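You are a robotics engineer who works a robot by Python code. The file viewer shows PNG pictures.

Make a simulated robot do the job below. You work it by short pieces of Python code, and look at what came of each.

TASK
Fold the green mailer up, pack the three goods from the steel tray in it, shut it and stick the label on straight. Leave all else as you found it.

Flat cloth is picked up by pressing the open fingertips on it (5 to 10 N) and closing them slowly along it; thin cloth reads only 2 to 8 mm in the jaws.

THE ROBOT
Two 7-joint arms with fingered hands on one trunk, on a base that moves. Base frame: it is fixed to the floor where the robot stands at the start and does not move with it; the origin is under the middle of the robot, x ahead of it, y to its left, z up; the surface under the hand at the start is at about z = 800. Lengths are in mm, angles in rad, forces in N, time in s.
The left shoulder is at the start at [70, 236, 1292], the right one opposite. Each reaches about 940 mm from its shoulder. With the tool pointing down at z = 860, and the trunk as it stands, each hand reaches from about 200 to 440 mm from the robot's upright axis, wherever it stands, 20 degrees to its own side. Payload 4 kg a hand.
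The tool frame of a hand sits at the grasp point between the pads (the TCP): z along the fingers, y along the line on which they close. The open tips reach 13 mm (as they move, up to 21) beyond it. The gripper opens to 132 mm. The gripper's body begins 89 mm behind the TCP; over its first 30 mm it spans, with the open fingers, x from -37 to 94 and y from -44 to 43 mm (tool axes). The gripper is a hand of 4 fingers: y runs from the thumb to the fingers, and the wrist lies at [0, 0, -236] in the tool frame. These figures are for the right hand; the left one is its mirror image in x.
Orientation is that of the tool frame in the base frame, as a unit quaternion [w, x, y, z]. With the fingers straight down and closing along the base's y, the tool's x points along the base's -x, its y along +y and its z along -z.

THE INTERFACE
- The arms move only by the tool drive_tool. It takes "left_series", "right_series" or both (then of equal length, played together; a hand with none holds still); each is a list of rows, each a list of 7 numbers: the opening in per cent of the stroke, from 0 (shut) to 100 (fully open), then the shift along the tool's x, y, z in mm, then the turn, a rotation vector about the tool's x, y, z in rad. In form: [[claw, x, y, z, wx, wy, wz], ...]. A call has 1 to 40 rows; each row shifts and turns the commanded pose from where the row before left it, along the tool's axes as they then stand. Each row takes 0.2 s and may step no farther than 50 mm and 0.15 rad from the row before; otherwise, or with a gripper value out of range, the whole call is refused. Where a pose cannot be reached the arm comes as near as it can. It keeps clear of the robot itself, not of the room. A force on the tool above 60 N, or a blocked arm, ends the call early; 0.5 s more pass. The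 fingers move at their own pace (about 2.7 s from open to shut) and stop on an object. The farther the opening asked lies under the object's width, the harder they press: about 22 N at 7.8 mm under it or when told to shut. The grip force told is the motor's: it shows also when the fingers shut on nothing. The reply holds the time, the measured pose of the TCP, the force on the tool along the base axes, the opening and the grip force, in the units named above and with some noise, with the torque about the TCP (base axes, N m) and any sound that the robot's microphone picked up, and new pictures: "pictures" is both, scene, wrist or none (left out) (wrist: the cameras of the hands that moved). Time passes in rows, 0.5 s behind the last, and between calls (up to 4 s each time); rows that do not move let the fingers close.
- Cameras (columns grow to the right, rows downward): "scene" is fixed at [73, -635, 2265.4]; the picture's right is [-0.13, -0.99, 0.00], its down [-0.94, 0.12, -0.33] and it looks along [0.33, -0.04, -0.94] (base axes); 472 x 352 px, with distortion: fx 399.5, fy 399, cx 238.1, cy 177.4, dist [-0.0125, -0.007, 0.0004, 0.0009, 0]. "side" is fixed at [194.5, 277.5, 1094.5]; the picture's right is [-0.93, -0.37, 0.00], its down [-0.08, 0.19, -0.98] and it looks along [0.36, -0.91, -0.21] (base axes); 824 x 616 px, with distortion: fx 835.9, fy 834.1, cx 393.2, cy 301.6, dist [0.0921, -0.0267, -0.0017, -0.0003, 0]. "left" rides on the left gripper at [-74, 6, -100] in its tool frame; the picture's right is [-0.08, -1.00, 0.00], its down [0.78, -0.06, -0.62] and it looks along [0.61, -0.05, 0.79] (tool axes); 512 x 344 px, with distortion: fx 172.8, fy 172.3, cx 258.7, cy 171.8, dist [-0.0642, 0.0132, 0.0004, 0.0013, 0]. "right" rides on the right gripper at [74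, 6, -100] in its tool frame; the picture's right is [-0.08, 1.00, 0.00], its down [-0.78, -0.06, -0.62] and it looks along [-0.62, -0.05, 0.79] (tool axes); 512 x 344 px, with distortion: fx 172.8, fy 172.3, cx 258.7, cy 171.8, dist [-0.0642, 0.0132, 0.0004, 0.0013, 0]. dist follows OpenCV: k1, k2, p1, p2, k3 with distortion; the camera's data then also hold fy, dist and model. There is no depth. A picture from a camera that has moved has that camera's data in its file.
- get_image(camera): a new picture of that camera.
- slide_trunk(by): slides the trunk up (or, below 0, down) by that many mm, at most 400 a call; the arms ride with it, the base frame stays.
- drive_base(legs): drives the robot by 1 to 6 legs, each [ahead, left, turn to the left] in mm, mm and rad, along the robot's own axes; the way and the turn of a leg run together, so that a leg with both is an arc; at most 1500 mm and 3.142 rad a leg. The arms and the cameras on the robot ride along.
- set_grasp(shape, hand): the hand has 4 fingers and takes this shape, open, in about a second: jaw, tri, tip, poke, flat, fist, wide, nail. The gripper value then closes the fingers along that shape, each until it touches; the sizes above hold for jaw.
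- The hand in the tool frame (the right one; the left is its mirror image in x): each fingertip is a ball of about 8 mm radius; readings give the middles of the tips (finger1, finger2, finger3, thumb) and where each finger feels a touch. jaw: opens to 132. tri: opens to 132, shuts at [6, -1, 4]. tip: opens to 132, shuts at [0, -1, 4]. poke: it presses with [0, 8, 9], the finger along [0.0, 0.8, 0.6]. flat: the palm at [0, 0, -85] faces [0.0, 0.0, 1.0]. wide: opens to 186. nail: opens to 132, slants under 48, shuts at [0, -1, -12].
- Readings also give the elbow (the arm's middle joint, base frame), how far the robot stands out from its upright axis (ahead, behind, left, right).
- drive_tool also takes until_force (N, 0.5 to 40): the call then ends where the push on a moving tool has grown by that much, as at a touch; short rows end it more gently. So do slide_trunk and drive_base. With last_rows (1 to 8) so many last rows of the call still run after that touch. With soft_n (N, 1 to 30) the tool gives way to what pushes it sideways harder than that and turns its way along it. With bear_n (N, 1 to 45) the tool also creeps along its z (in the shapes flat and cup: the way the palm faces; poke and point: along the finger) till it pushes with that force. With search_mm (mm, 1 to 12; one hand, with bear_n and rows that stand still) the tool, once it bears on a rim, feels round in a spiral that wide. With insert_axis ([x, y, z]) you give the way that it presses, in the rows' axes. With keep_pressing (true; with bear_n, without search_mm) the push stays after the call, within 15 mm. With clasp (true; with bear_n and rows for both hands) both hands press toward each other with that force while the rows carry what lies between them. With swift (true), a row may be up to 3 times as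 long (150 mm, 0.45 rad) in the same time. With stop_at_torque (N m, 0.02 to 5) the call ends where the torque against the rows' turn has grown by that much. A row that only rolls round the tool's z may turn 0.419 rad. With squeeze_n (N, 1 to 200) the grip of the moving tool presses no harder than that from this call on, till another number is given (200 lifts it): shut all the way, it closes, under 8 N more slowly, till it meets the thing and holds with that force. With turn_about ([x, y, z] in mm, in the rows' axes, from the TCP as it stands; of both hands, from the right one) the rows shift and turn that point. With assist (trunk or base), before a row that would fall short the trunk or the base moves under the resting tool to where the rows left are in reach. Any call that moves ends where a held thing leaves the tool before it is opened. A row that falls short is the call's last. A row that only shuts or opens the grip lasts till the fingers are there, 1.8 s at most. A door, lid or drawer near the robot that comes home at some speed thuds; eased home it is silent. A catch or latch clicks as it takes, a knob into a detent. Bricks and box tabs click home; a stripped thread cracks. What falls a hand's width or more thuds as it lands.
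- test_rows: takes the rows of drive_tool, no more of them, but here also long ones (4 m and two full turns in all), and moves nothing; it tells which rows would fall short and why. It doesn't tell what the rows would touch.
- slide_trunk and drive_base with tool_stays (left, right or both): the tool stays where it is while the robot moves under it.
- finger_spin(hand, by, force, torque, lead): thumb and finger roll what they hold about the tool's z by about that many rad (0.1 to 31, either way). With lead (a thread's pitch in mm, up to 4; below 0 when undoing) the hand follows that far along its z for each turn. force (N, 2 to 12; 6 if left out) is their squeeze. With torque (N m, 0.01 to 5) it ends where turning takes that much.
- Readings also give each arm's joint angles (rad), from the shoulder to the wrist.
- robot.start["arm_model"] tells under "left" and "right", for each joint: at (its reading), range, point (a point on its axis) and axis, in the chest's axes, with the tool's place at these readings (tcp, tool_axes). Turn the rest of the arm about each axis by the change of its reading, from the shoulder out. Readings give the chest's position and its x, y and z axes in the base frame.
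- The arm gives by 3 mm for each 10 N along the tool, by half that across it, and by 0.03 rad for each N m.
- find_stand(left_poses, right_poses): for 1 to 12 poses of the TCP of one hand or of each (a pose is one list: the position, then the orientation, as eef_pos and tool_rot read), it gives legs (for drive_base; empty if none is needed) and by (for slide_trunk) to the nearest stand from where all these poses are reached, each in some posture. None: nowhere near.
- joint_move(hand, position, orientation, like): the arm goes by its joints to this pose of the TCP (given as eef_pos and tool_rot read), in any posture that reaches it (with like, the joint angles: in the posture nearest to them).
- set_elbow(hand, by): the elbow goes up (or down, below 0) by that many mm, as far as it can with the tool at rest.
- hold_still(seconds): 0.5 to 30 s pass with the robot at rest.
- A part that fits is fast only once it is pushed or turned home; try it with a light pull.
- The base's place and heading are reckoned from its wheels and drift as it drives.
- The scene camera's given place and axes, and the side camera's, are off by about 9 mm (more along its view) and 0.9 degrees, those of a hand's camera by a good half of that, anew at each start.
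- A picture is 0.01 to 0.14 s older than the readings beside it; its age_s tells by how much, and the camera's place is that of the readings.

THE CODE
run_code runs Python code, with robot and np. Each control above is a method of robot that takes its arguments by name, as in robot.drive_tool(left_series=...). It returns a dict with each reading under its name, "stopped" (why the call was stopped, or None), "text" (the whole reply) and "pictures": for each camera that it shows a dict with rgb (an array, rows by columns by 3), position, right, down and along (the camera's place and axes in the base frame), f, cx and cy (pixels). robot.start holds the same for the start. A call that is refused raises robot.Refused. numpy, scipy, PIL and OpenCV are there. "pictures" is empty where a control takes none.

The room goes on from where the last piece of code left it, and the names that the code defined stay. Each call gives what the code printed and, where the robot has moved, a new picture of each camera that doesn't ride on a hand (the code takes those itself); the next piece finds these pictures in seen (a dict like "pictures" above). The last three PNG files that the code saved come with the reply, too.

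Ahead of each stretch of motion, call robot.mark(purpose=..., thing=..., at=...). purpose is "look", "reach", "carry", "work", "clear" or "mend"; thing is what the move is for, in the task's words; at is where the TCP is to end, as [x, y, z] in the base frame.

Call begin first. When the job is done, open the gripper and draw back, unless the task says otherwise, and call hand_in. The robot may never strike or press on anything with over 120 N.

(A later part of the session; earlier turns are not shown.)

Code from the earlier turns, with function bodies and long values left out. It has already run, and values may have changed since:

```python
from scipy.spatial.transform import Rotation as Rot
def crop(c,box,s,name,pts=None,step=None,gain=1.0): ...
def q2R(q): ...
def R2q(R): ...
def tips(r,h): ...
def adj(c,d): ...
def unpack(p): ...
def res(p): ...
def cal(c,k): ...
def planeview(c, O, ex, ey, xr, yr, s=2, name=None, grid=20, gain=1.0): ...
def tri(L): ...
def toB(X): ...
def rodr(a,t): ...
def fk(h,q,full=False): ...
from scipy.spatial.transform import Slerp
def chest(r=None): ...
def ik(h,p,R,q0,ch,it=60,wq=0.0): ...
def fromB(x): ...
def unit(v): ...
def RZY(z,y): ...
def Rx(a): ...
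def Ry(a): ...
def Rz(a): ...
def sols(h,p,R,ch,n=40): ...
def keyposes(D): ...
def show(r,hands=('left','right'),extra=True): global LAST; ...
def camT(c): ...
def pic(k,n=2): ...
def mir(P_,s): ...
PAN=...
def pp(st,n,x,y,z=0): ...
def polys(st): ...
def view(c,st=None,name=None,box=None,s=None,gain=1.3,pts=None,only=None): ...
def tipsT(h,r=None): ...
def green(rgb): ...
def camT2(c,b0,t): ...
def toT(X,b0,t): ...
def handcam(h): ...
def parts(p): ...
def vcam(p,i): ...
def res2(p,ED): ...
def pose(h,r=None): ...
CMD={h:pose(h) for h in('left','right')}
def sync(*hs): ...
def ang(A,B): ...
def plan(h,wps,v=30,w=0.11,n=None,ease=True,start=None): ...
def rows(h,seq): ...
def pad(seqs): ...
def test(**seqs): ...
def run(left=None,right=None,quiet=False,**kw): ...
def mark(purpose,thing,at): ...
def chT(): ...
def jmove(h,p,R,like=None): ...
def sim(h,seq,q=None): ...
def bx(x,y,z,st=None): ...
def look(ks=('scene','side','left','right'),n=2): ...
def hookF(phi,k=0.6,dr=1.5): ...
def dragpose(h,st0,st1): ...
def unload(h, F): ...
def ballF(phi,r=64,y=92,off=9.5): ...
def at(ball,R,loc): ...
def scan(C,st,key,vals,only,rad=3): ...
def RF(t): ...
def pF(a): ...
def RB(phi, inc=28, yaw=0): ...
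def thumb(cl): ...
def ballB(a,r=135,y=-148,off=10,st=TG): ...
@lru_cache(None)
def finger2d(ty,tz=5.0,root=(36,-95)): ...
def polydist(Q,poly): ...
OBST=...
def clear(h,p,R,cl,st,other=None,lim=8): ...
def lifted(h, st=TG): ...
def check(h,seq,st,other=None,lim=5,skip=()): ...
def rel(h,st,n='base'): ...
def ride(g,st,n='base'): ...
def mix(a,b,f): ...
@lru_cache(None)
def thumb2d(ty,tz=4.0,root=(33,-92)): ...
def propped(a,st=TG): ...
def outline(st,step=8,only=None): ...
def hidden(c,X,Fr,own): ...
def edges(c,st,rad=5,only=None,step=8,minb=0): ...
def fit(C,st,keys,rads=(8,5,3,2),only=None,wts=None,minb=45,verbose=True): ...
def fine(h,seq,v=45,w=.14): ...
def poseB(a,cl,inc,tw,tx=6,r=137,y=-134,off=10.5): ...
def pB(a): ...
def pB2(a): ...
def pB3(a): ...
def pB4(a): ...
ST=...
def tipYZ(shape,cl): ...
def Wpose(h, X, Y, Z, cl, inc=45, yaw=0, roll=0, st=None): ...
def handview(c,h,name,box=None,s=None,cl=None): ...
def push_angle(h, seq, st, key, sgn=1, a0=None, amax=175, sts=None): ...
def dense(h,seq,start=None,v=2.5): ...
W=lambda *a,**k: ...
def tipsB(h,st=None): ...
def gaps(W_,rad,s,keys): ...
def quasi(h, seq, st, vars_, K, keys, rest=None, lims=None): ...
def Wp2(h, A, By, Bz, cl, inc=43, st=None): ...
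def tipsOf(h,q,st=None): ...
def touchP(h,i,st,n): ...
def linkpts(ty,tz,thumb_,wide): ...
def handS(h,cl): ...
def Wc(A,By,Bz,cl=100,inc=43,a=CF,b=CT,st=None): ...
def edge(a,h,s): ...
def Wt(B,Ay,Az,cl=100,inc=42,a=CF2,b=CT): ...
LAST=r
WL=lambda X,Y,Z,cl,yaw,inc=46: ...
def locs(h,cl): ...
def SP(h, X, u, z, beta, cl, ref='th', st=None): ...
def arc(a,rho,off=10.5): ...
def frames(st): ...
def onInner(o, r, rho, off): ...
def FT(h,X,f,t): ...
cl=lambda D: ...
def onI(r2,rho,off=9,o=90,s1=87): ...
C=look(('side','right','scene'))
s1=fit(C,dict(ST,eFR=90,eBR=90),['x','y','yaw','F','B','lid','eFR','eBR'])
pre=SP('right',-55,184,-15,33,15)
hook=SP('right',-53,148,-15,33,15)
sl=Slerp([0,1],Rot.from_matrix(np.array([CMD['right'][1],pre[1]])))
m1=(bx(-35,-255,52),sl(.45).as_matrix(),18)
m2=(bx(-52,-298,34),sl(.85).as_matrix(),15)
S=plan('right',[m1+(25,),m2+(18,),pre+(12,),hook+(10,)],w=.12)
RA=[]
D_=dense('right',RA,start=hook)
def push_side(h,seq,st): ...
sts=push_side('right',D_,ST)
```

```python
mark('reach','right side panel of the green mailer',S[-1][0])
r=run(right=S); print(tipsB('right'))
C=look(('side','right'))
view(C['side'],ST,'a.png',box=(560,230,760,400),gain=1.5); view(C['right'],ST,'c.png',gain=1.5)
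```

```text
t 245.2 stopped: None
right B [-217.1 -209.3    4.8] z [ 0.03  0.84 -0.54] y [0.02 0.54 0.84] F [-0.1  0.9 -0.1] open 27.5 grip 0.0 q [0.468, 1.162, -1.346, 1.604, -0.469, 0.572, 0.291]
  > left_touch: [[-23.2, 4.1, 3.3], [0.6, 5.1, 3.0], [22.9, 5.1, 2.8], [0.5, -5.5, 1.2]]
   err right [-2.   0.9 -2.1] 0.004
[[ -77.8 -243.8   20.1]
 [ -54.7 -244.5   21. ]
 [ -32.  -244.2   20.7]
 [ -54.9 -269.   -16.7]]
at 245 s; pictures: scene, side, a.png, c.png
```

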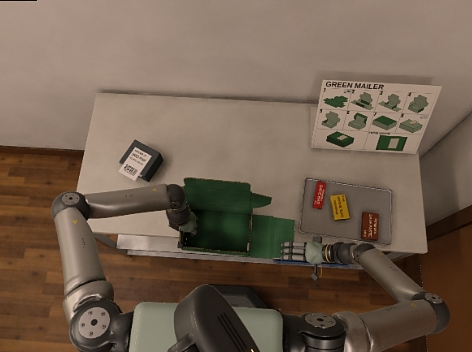

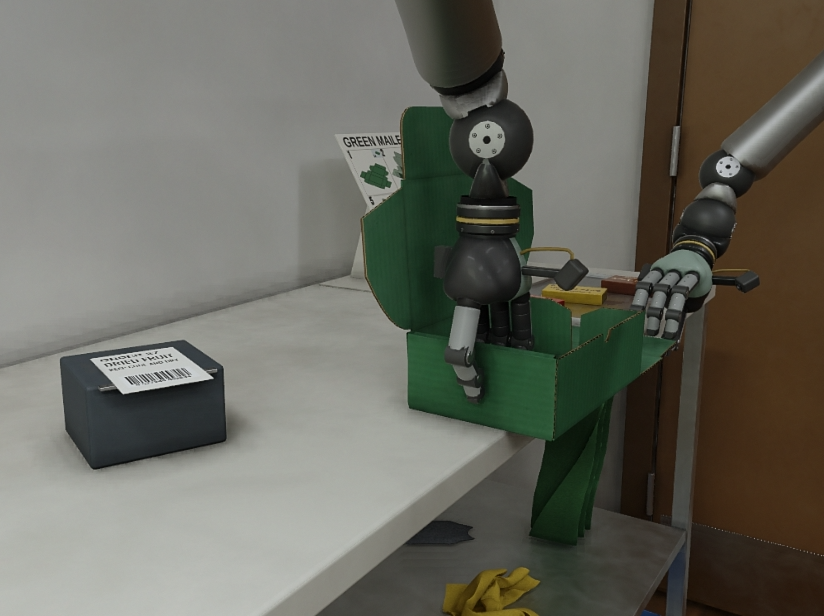

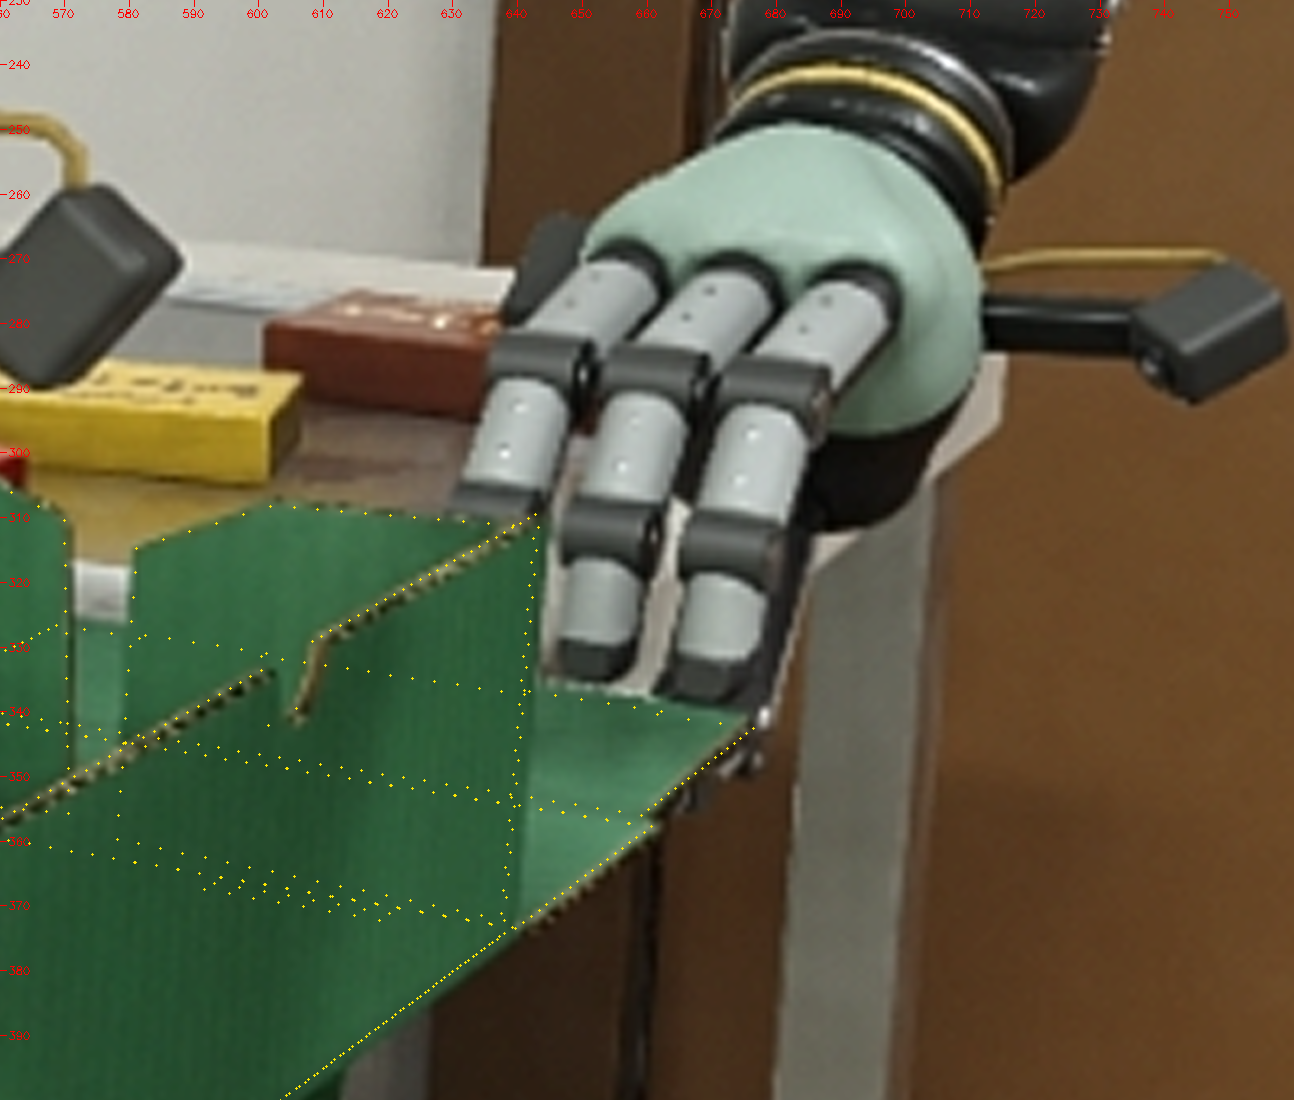

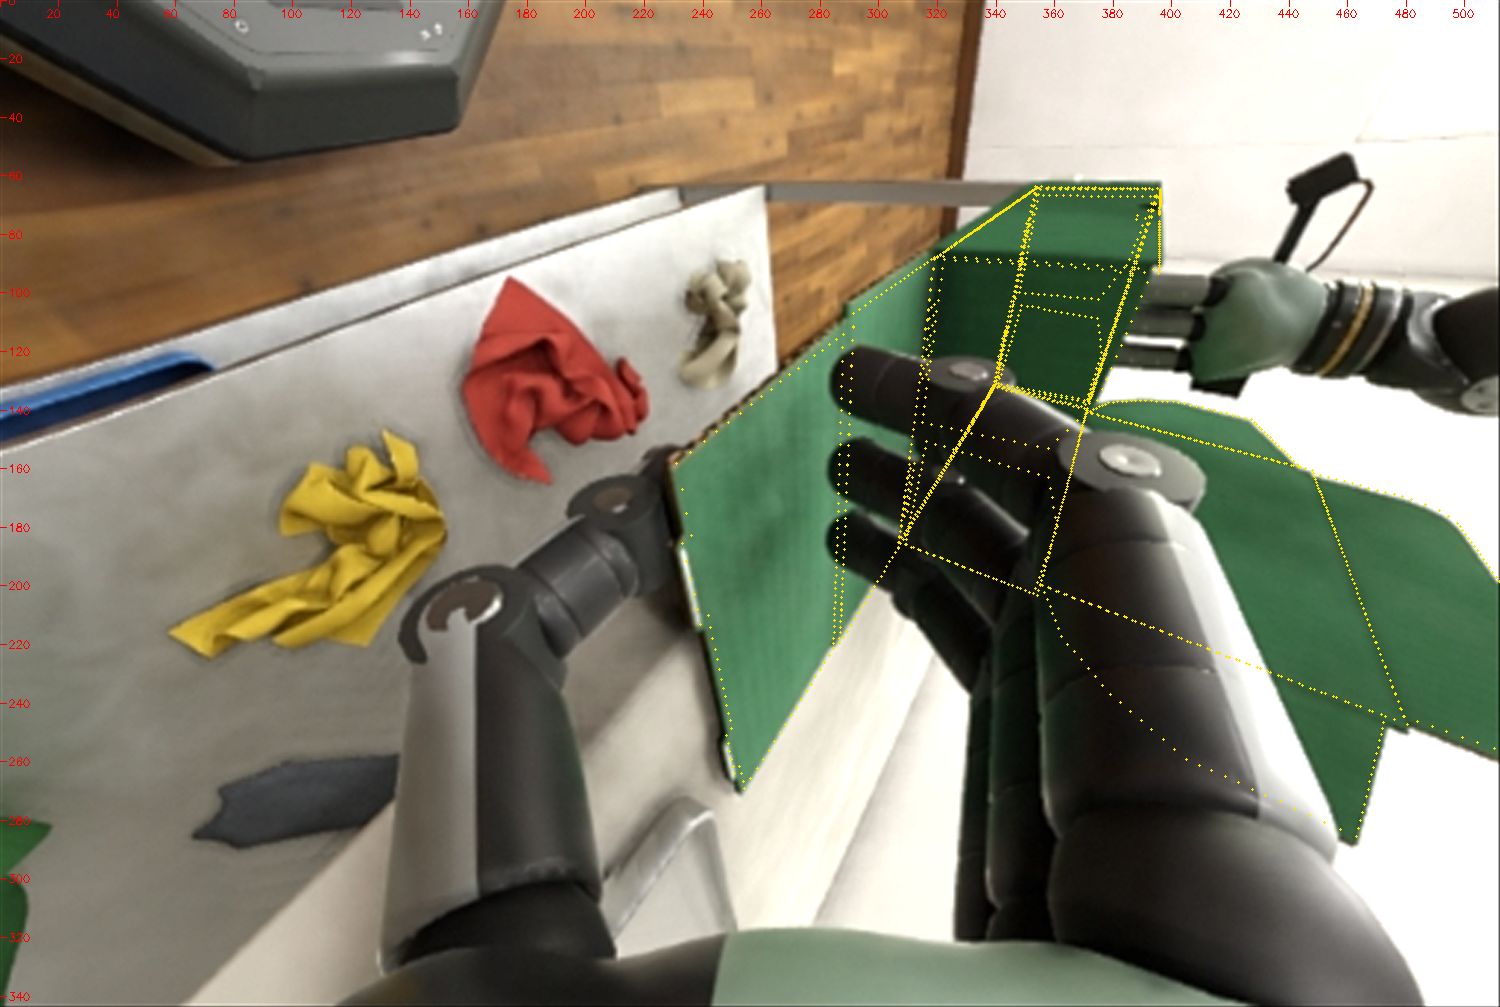

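```python
RA=[]
for a in np.r_[-1,4,10,17,24,32,40,48,56,64,71,76,80,83]:
    u,z=arc(a,np.interp(a,[0,78,90],[149,146,143])); RA.append(SP('right',np.interp(a,[10,70],[-53,-3]),u,z+1.5,np.interp(a,[0,78,90],[33,20,18]),15))
mark('work','right side wall of the green mailer',RA[-1][0])
r=run(right=RA); print(tipsB('right'))
C=look(('side','right','scene'))
s1=fit(C,dict(ST,oR=80,rR=6,eFR=88,eBR=88),['x','y','yaw','F','B','oR','rR'])
view(C['side'],s1,'a.png',box=(480,180,760,400),gain=1.5); view(C['right'],s1,'c.png',gain=1.5)
```

```text
t 248.5 stopped: None
right B [-162.3  -99.7  167.7] z [ 0.03  0.94 -0.33] y [0.01 0.33 0.94] F [ 0.1 -3.2  0.6] open 26.6 grip 0.2 q [0.545, 1.162, -1.155, 1.901, -0.476, 0.553, 0.599]
  > left_touch: [[-22.7, 4.1, 4.5], [0.5, 2.9, 3.8], [22.3, 3.4, 4.8], [0.7, -7.6, 1.2]]
  > right_touch: [[22.4, 29.8, -67.4], -, -, [-0.2, -19.3, 9.1]]
   err right [-1.1 -2.2  1.3] 0.005
[[ -26.8 -136.5  186.5]
 [  -3.7 -137.3  187.1]
 [  19.  -136.9  186.9]
 [  -4.  -152.3  144.8]]
{'x': -153.7, 'y': 58.7, 'yaw': 0.0, 'F': 87.6, 'B': 82.0, 'oR': 84.0, 'rR': -15.9} {'side': 95, 'right': 155, 'scene': 99} med 0.38
at 248 s; pictures: scene, side, a.png, c.png
```

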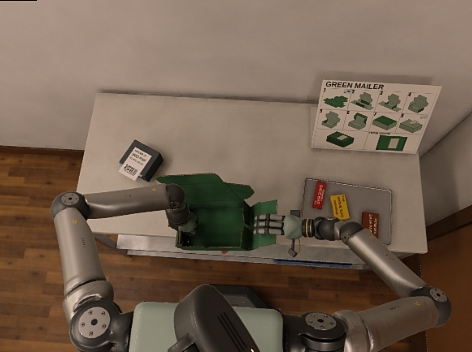

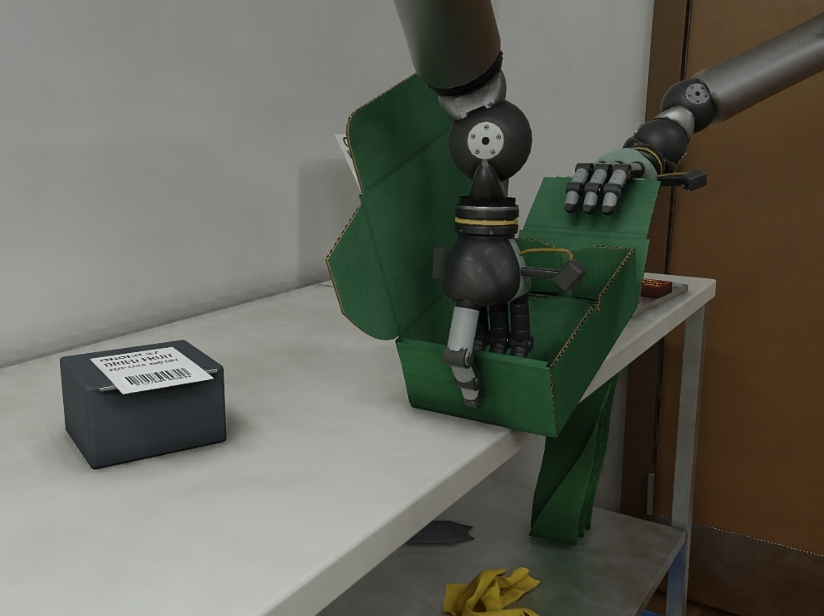

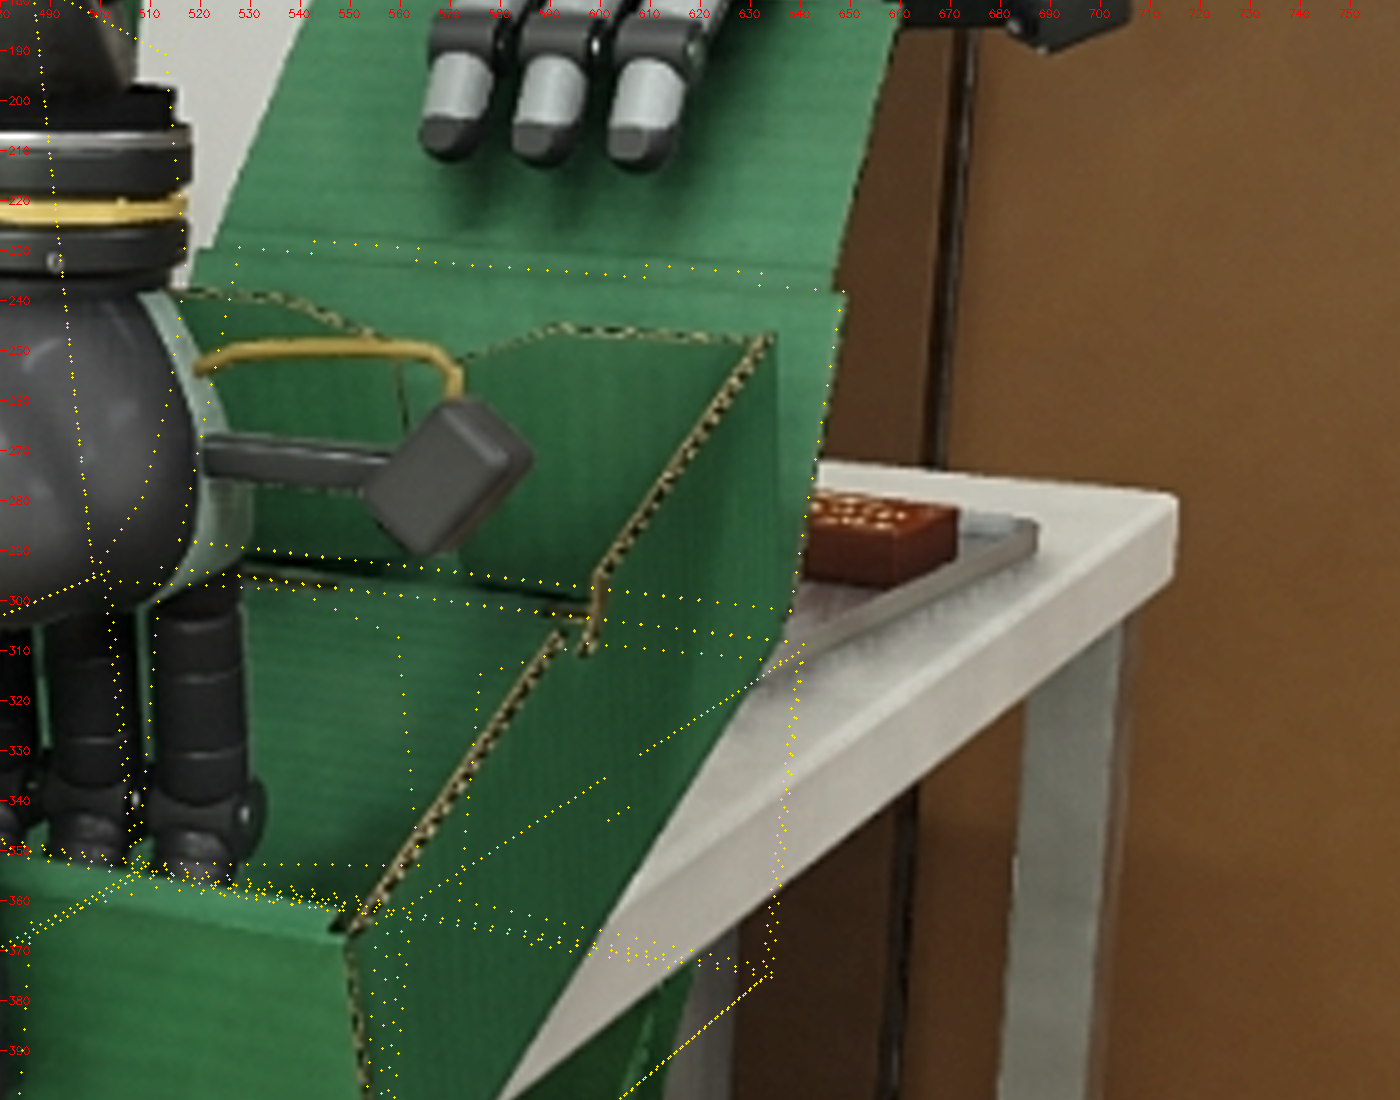

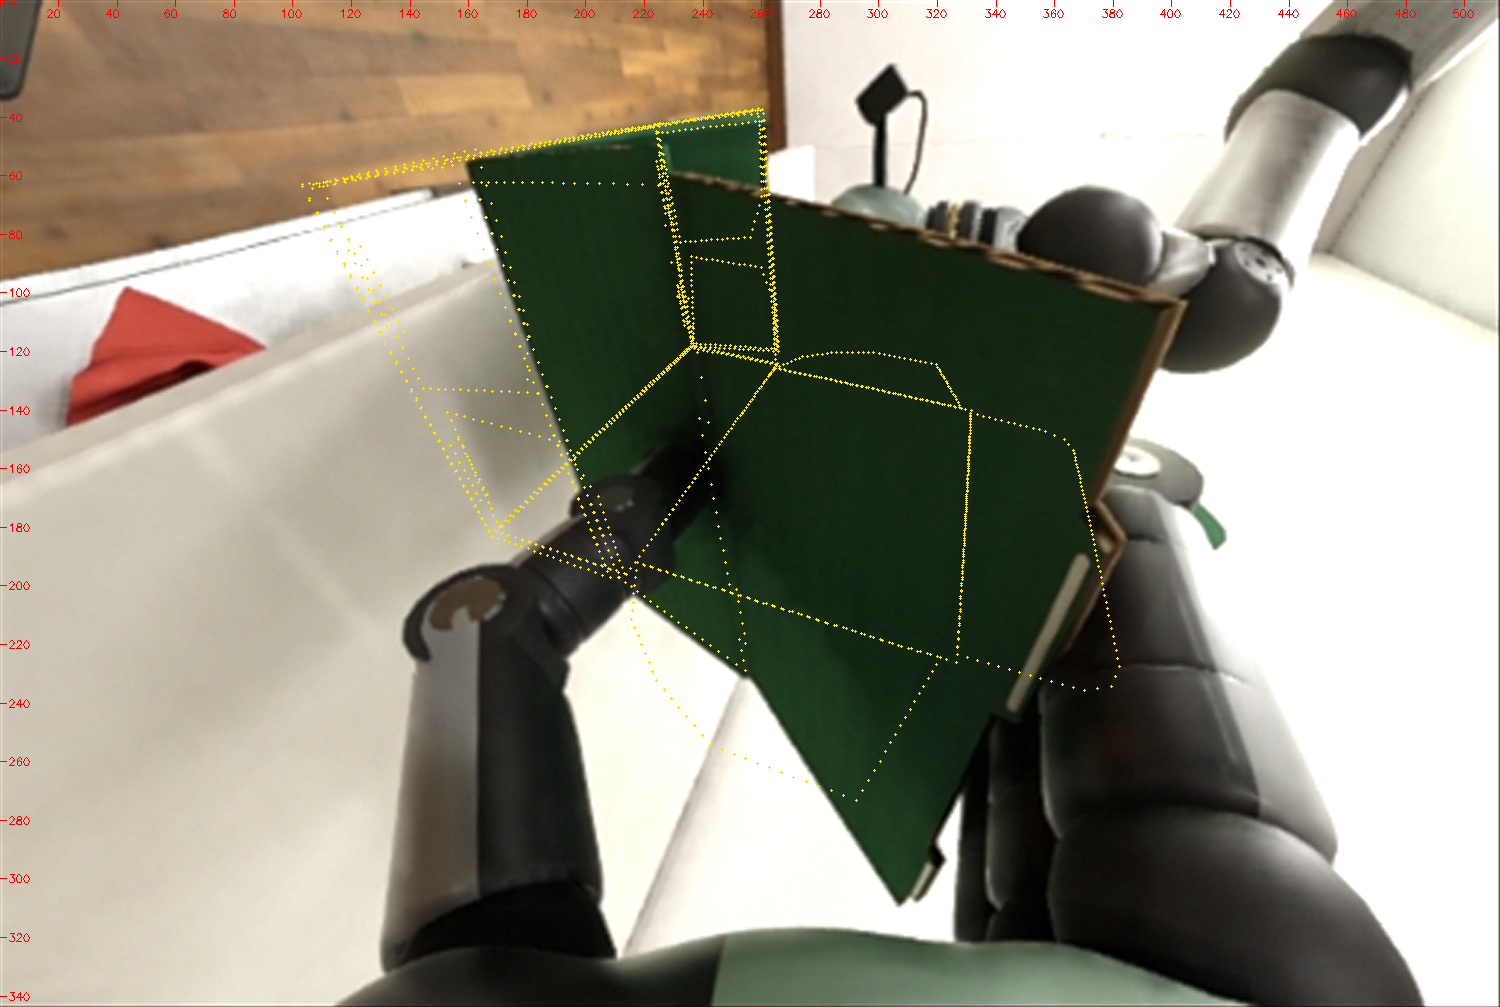

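```python
def tilt(st,roll,**k):
    # box tipped about its left bottom edge
    s=dict(st,roll=roll,**k); e=np.array([0,123.5,-2.]); p0=frames(dict(st,roll=0,z=0))['base']; R_=Rz(s['yaw'])@Rx(roll)
    t_=p0[0]@e+p0[1]-R_@e; s.update(x=t_[0],y=t_[1],z=t_[2]); return s
s0=tilt(ST,-15,oR=45,rR=0)
view(C['side'],s0,'a.png',box=(300,50,760,460),gain=1.5)
s1=fit(C,s0,['x','y','z','yaw','roll','pitch','F','B','oR','rR'],rads=(12,8,5,3,2))
view(C['side'],s1,'b.png',box=(300,50,760,460),gain=1.5); view(C['right'],s1,'c.png',gain=1.5)
show(LAST)
```

```text
{'x': -149.6, 'y': 49.2, 'z': 40.7, 'yaw': -0.2, 'roll': -19.2, 'pitch': -0.2, 'F': 89.2, 'B': 85.8, 'oR': 47.1, 'rR': -17.0} {'side': 301, 'right': 128, 'scene': 215} med 0.33
t 248.5 stopped: None
left B [-152.3  169.6   34. ] z [ 0.    0.03 -1.  ] y [-0.02 -1.   -0.03] F [ 0.5  4.7 14.1] open 11.1 grip 22.1 q [1.251, 0.581, -1.845, 1.826, -1.229, -0.38, 1.194]
right B [-162.3  -99.7  167.7] z [ 0.03  0.94 -0.33] y [0.01 0.33 0.94] F [ 0.1 -3.2  0.6] open 26.6 grip 0.2 q [0.545, 1.162, -1.155, 1.901, -0.476, 0.553, 0.599]
  > left_touch: [[-22.7, 4.1, 4.5], [0.5, 2.9, 3.8], [22.3, 3.4, 4.8], [0.7, -7.6, 1.2]]
  > right_touch: [[22.4, 29.8, -67.4], -, -, [-0.2, -19.3, 9.1]]
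at 248 s; pictures: a.png, b.png, c.png
```

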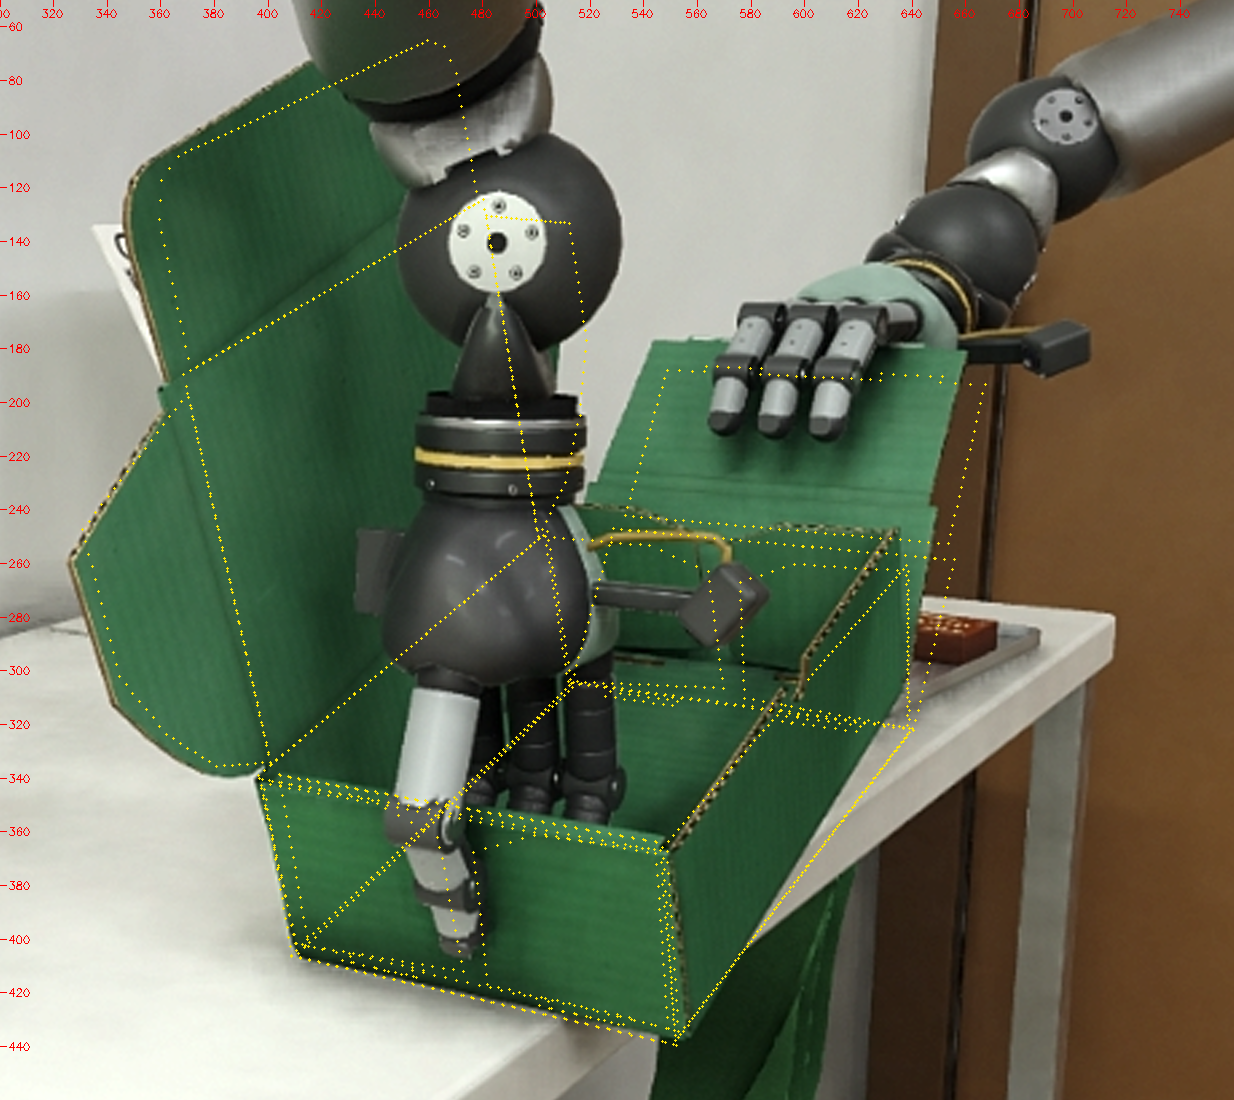

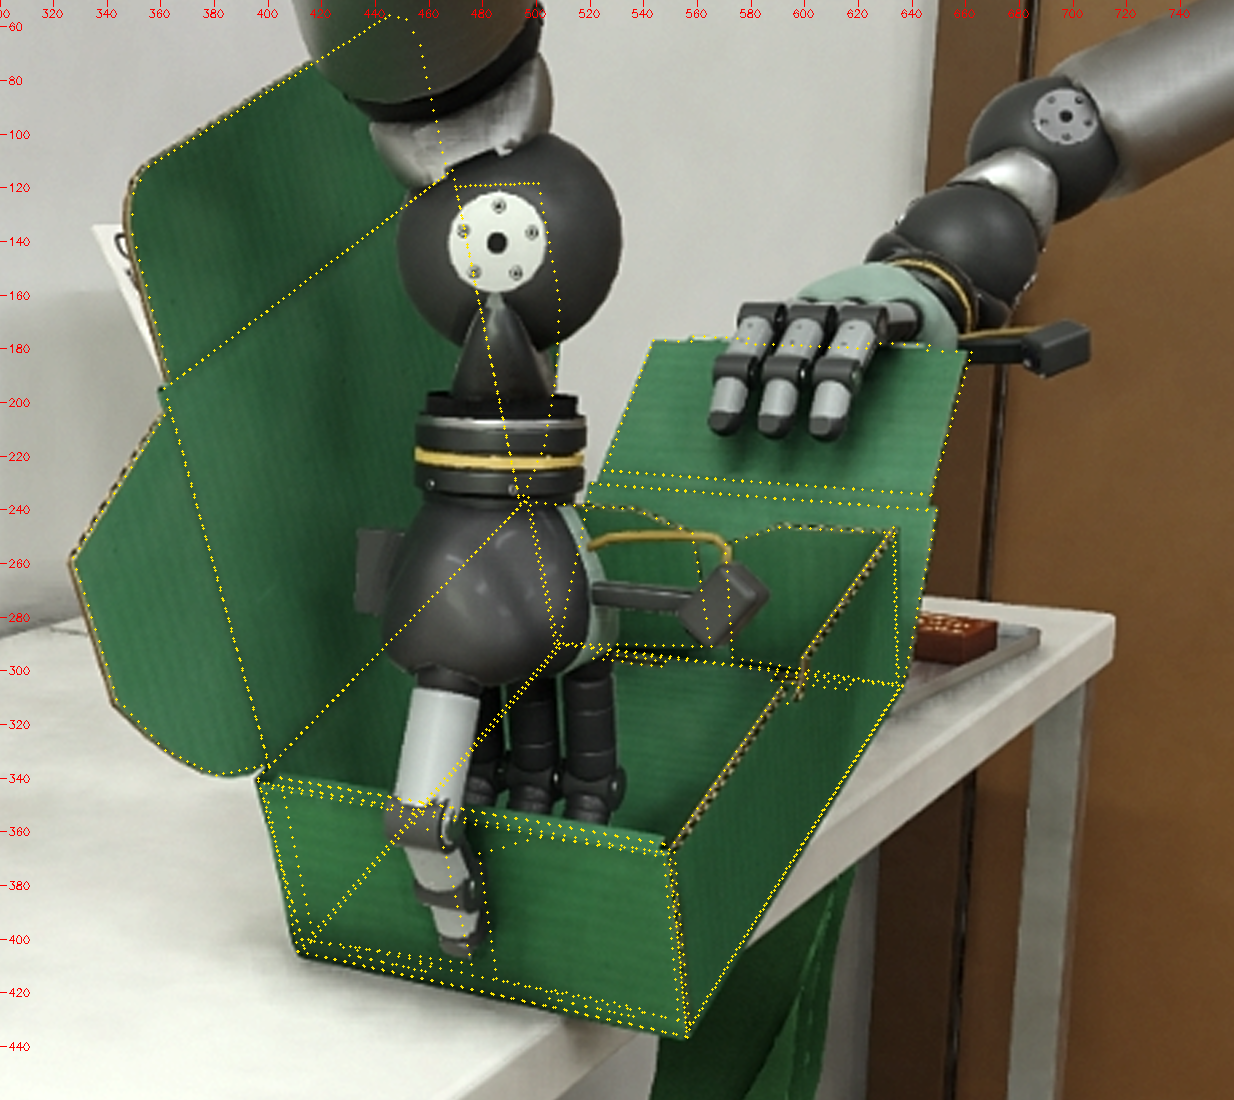

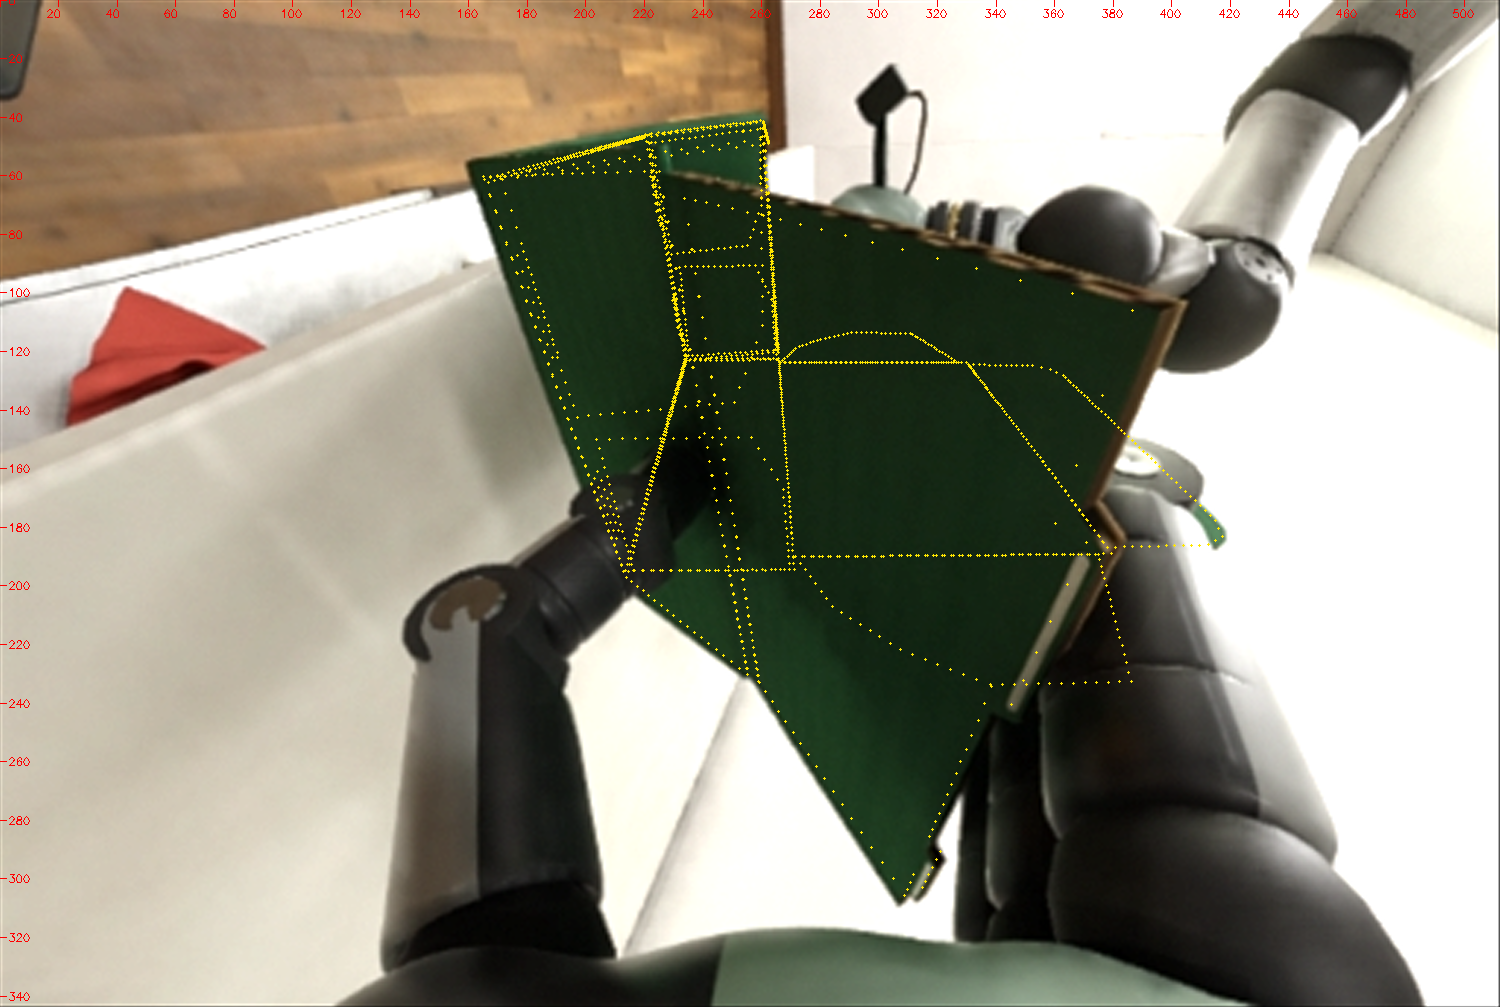

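```python
s2=fit(C,dict(s1,oR=45,rR=-10),['oR','sR','iR'],rads=(4,3,2),only=('oR','sR','iR'))
ax=robot.start['arm_model']['right']; print([j['range'] for j in ax['joints']] if 'joints' in ax else ax)
print('thumb on iR',touchP('right',3,s1,'iR'),'f1',touchP('right',0,s1,'iR'))
for b in(10,4,0,-4,-8):
    q=SP('right',-2,10,60,b,44); print(b,end=' '); test(right=[q])
    print('   ',{k:v for k,v in clear('right',*q,dict(ST,oR=90),None,40).items() if k.split('-')[1] in OBST})
```

```text
{'oR': 46.8, 'sR': 3.1, 'iR': -10.0} {'side': 22, 'right': 57, 'scene': 67} med 0.21
{'at': [-0.37053, 1.50535, 0.25255, 1.83242, -1.47027, -0.0918, 0.23684], 'range': [[-1.15192, 2.96706], [-0.40143, 2.56563], [-2.56563, 2.56563], [0.03491, 2.51327], [-1.46608, 1.46608], [-2.00713, 2.00713], [-3.00197, 3.00197]], 'point': [[66.2, -159.1, 0.9], [66.2, -232.4, 1.0], [63.7, -336.4, -5.1], [89.2, -579.6, -22.9], [367.0, -542.2, -52.6], [365.7, -535.5, -130.8], [366.0, -535.7, -185.8]], 'axis': [[0.0, -1.0, 0.0024], [-0.9332, 0.0009, 0.3593], [-0.0235, -0.998, -0.0586], [0.114, -0.0609, 0.9916], [0.2341, -0.9684, -0.0864], [0.9721, 0.2347, 0.0038], [0.0049, -0.0042, -1.0]], 'slides': [False, False, False, False, False, False, False], 'tcp': [366.9, -536.5, -367.1], 'tool_axes': [[-1.0, 0.0, -0.0049], [0.0, 1.0, -0.0042], [0.0049, -0.0042, -1.0]]}
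thumb on iR [ -11.6 -196.5   -4.8] f1 [ -35.7 -286.9    0.2]
10 1 rows: every row is in reach
    {}
4 1 rows: every row is in reach
    {}
0 1 rows: every row is in reach
    {'thm-table': 39.8}
-4 1 rows: every row is in reach
    {'thm-table': 36.2, 'j6-tray': 24.7}
-8 1 rows: every row is in reach
    {'thm-table': 32.6, 'thp-table': 36.5, 'j6-table': 30.7, 'palm-tray': 39.8, 'wrist-tray': 29.2, 'j6-tray': 9.1}
at 248 s; pictures: scene, side
```

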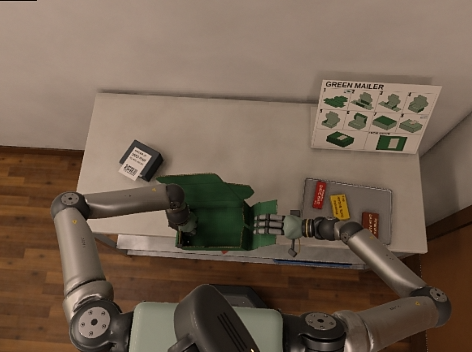

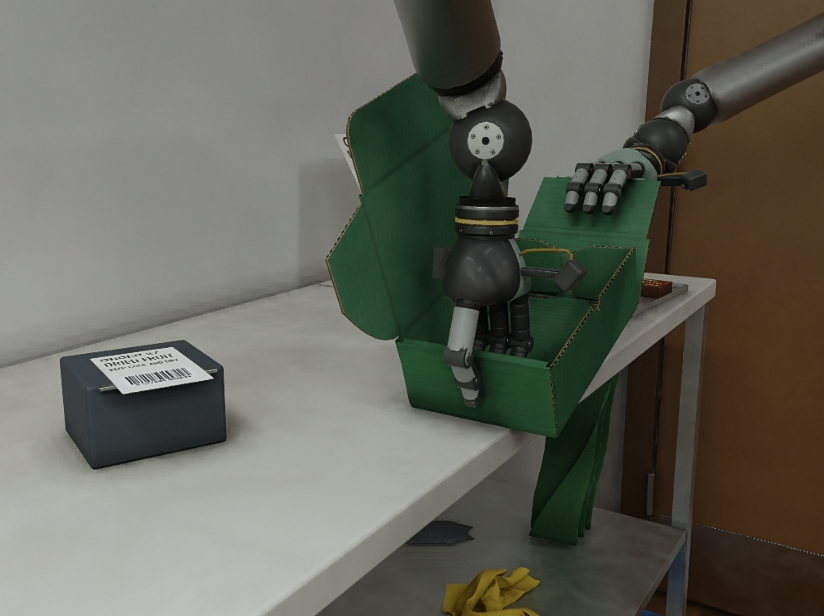

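```python
sA=dict(s2); g=rel('right',sA,'oR')
e=np.array([0,123.5,-2.]); Rn,tn=frames(sA)['base']; print('pivot now',(Rn@e+tn).round(1),'flat',(frames(ST)['base'][0]@e+frames(ST)['base'][1]).round(1))
sE=dict(ST,x=-152,y=49,yaw=-1.3,oR=80,sR=sA['sR'],iR=sA['iR'],rR=sA['rR'],z=0,roll=0,pitch=0)
seq=[];sts=[]
for k in np.linspace(0,1,11)[1:]:
    k=k-0.2*np.sin(2*np.pi*k)/(2*np.pi)
    s=dict(sE); s.update({n:sA[n]+(sE[n]-sA[n])*k for n in('x','y','yaw','pitch','roll','oR')})
    R_=Rz(s['yaw'])@Ry(s['pitch'])@Rx(s['roll']); piv=(Rn@e+tn)*(1-k)+k*(frames(sE)['base'][0]@e+frames(sE)['base'][1]); piv[2]=-2
    t_=piv-R_@e; s.update(x=t_[0],y=t_[1],z=t_[2]); sts.append(s); seq.append(ride(g,s,'oR')+(15,))
for q,s in zip(seq,sts): print(q[0].round(1),round(s['roll'],1),round(s['oR'],1),round(s['z'],1))
print(CMD['right'][0].round(1)); check('right',seq,sts,lim=10); test(right=seq)
mark('mend','green mailer, tipped up at its right end',seq[-1][0])
r=run(right=seq); show(r,('left',),False)
C=look(('side','right','scene'))
s1=fit(C,dict(sE),['x','y','z','yaw','roll','F','B','oR','rR'],rads=(10,8,5,3,2))
view(C['side'],s1,'a.png',box=(350,80,760,460),gain=1.5); view(C['right'],s1,'c.png',gain=1.5)
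```

```text
pivot now [-149.2  165.2   -1.9] flat [-148.8  172.3   -2. ]
[-161.6  -97.3  160.5] -17.7 49.5 37.4
[-162.   -96.9  154.1] -16.0 52.4 33.9
[-162.4  -96.2  146.8] -14.0 55.7 29.9
[-162.9  -95.1  138.5] -11.9 59.4 25.4
[-163.5  -93.4  129.5] -9.6 63.4 20.6
[-164.   -91.4  120.4] -7.3 67.3 15.7
[-164.5  -89.2  111.7] -5.2 71.0 11.2
[-164.9  -86.8  103.8] -3.3 74.4 7.0
[-165.3  -84.5   96.7] -1.6 77.3 3.4
[-165.7  -82.2   90.2] 0.0 80.0 0.0
[-161.2  -97.5  166.4]
right clearances {'thtip-oR': (-4.2, 0), 'thtip-sR': (-1.9, 0), 'f1p-iR': (0.4, 0), 'thd-oR': (0.7, 0), 'thd-sR': (1.7, 0), 'f3p-iR': (1.9, 0), 'f2p-iR': (2.1, 0), 'thtip-iR': (3.8, 0), 'thd-iR': (5.7, 0), 'thtip-eFR': (8.6, 9)}
10 rows: every row is in reach
t 250.8 stopped: None
right B [-166.5  -83.    92. ] z [ 0.05  0.84 -0.55] y [0.03 0.55 0.84] F [-1.5 -2.5  2.1] open 27.7 grip 0.0 q [0.586, 1.059, -1.253, 1.878, -0.546, 0.253, 0.562]
  > left_touch: [[-23.8, 5.7, 4.2], [0.4, 6.1, 4.0], [22.9, 5.9, 3.6], [0.1, -3.5, 0.8]]
  > right_touch: [[23.1, 30.9, -64.8], -, -, [0.8, -20.2, 9.2]]
   err right [-0.9 -0.8  1.8] 0.001
t 250.8 stopped: None
left B [-152.7  166.1   33.3] z [-0.    0.03 -1.  ] y [-0.02 -1.   -0.03] F [ 0.4 -2.3 13.2] open 11.6 grip 22.1 q [1.25, 0.576, -1.845, 1.822, -1.225, -0.382, 1.192]
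{'x': -151.9, 'y': 45.4, 'z': 0.4, 'yaw': -1.6, 'roll': -0.2, 'F': 89.0, 'B': 86.2, 'oR': 85.5, 'rR': -15.1} {'side': 255, 'right': 206, 'scene': 194} med 0.33
at 251 s; pictures: scene, side, a.png, c.png
```

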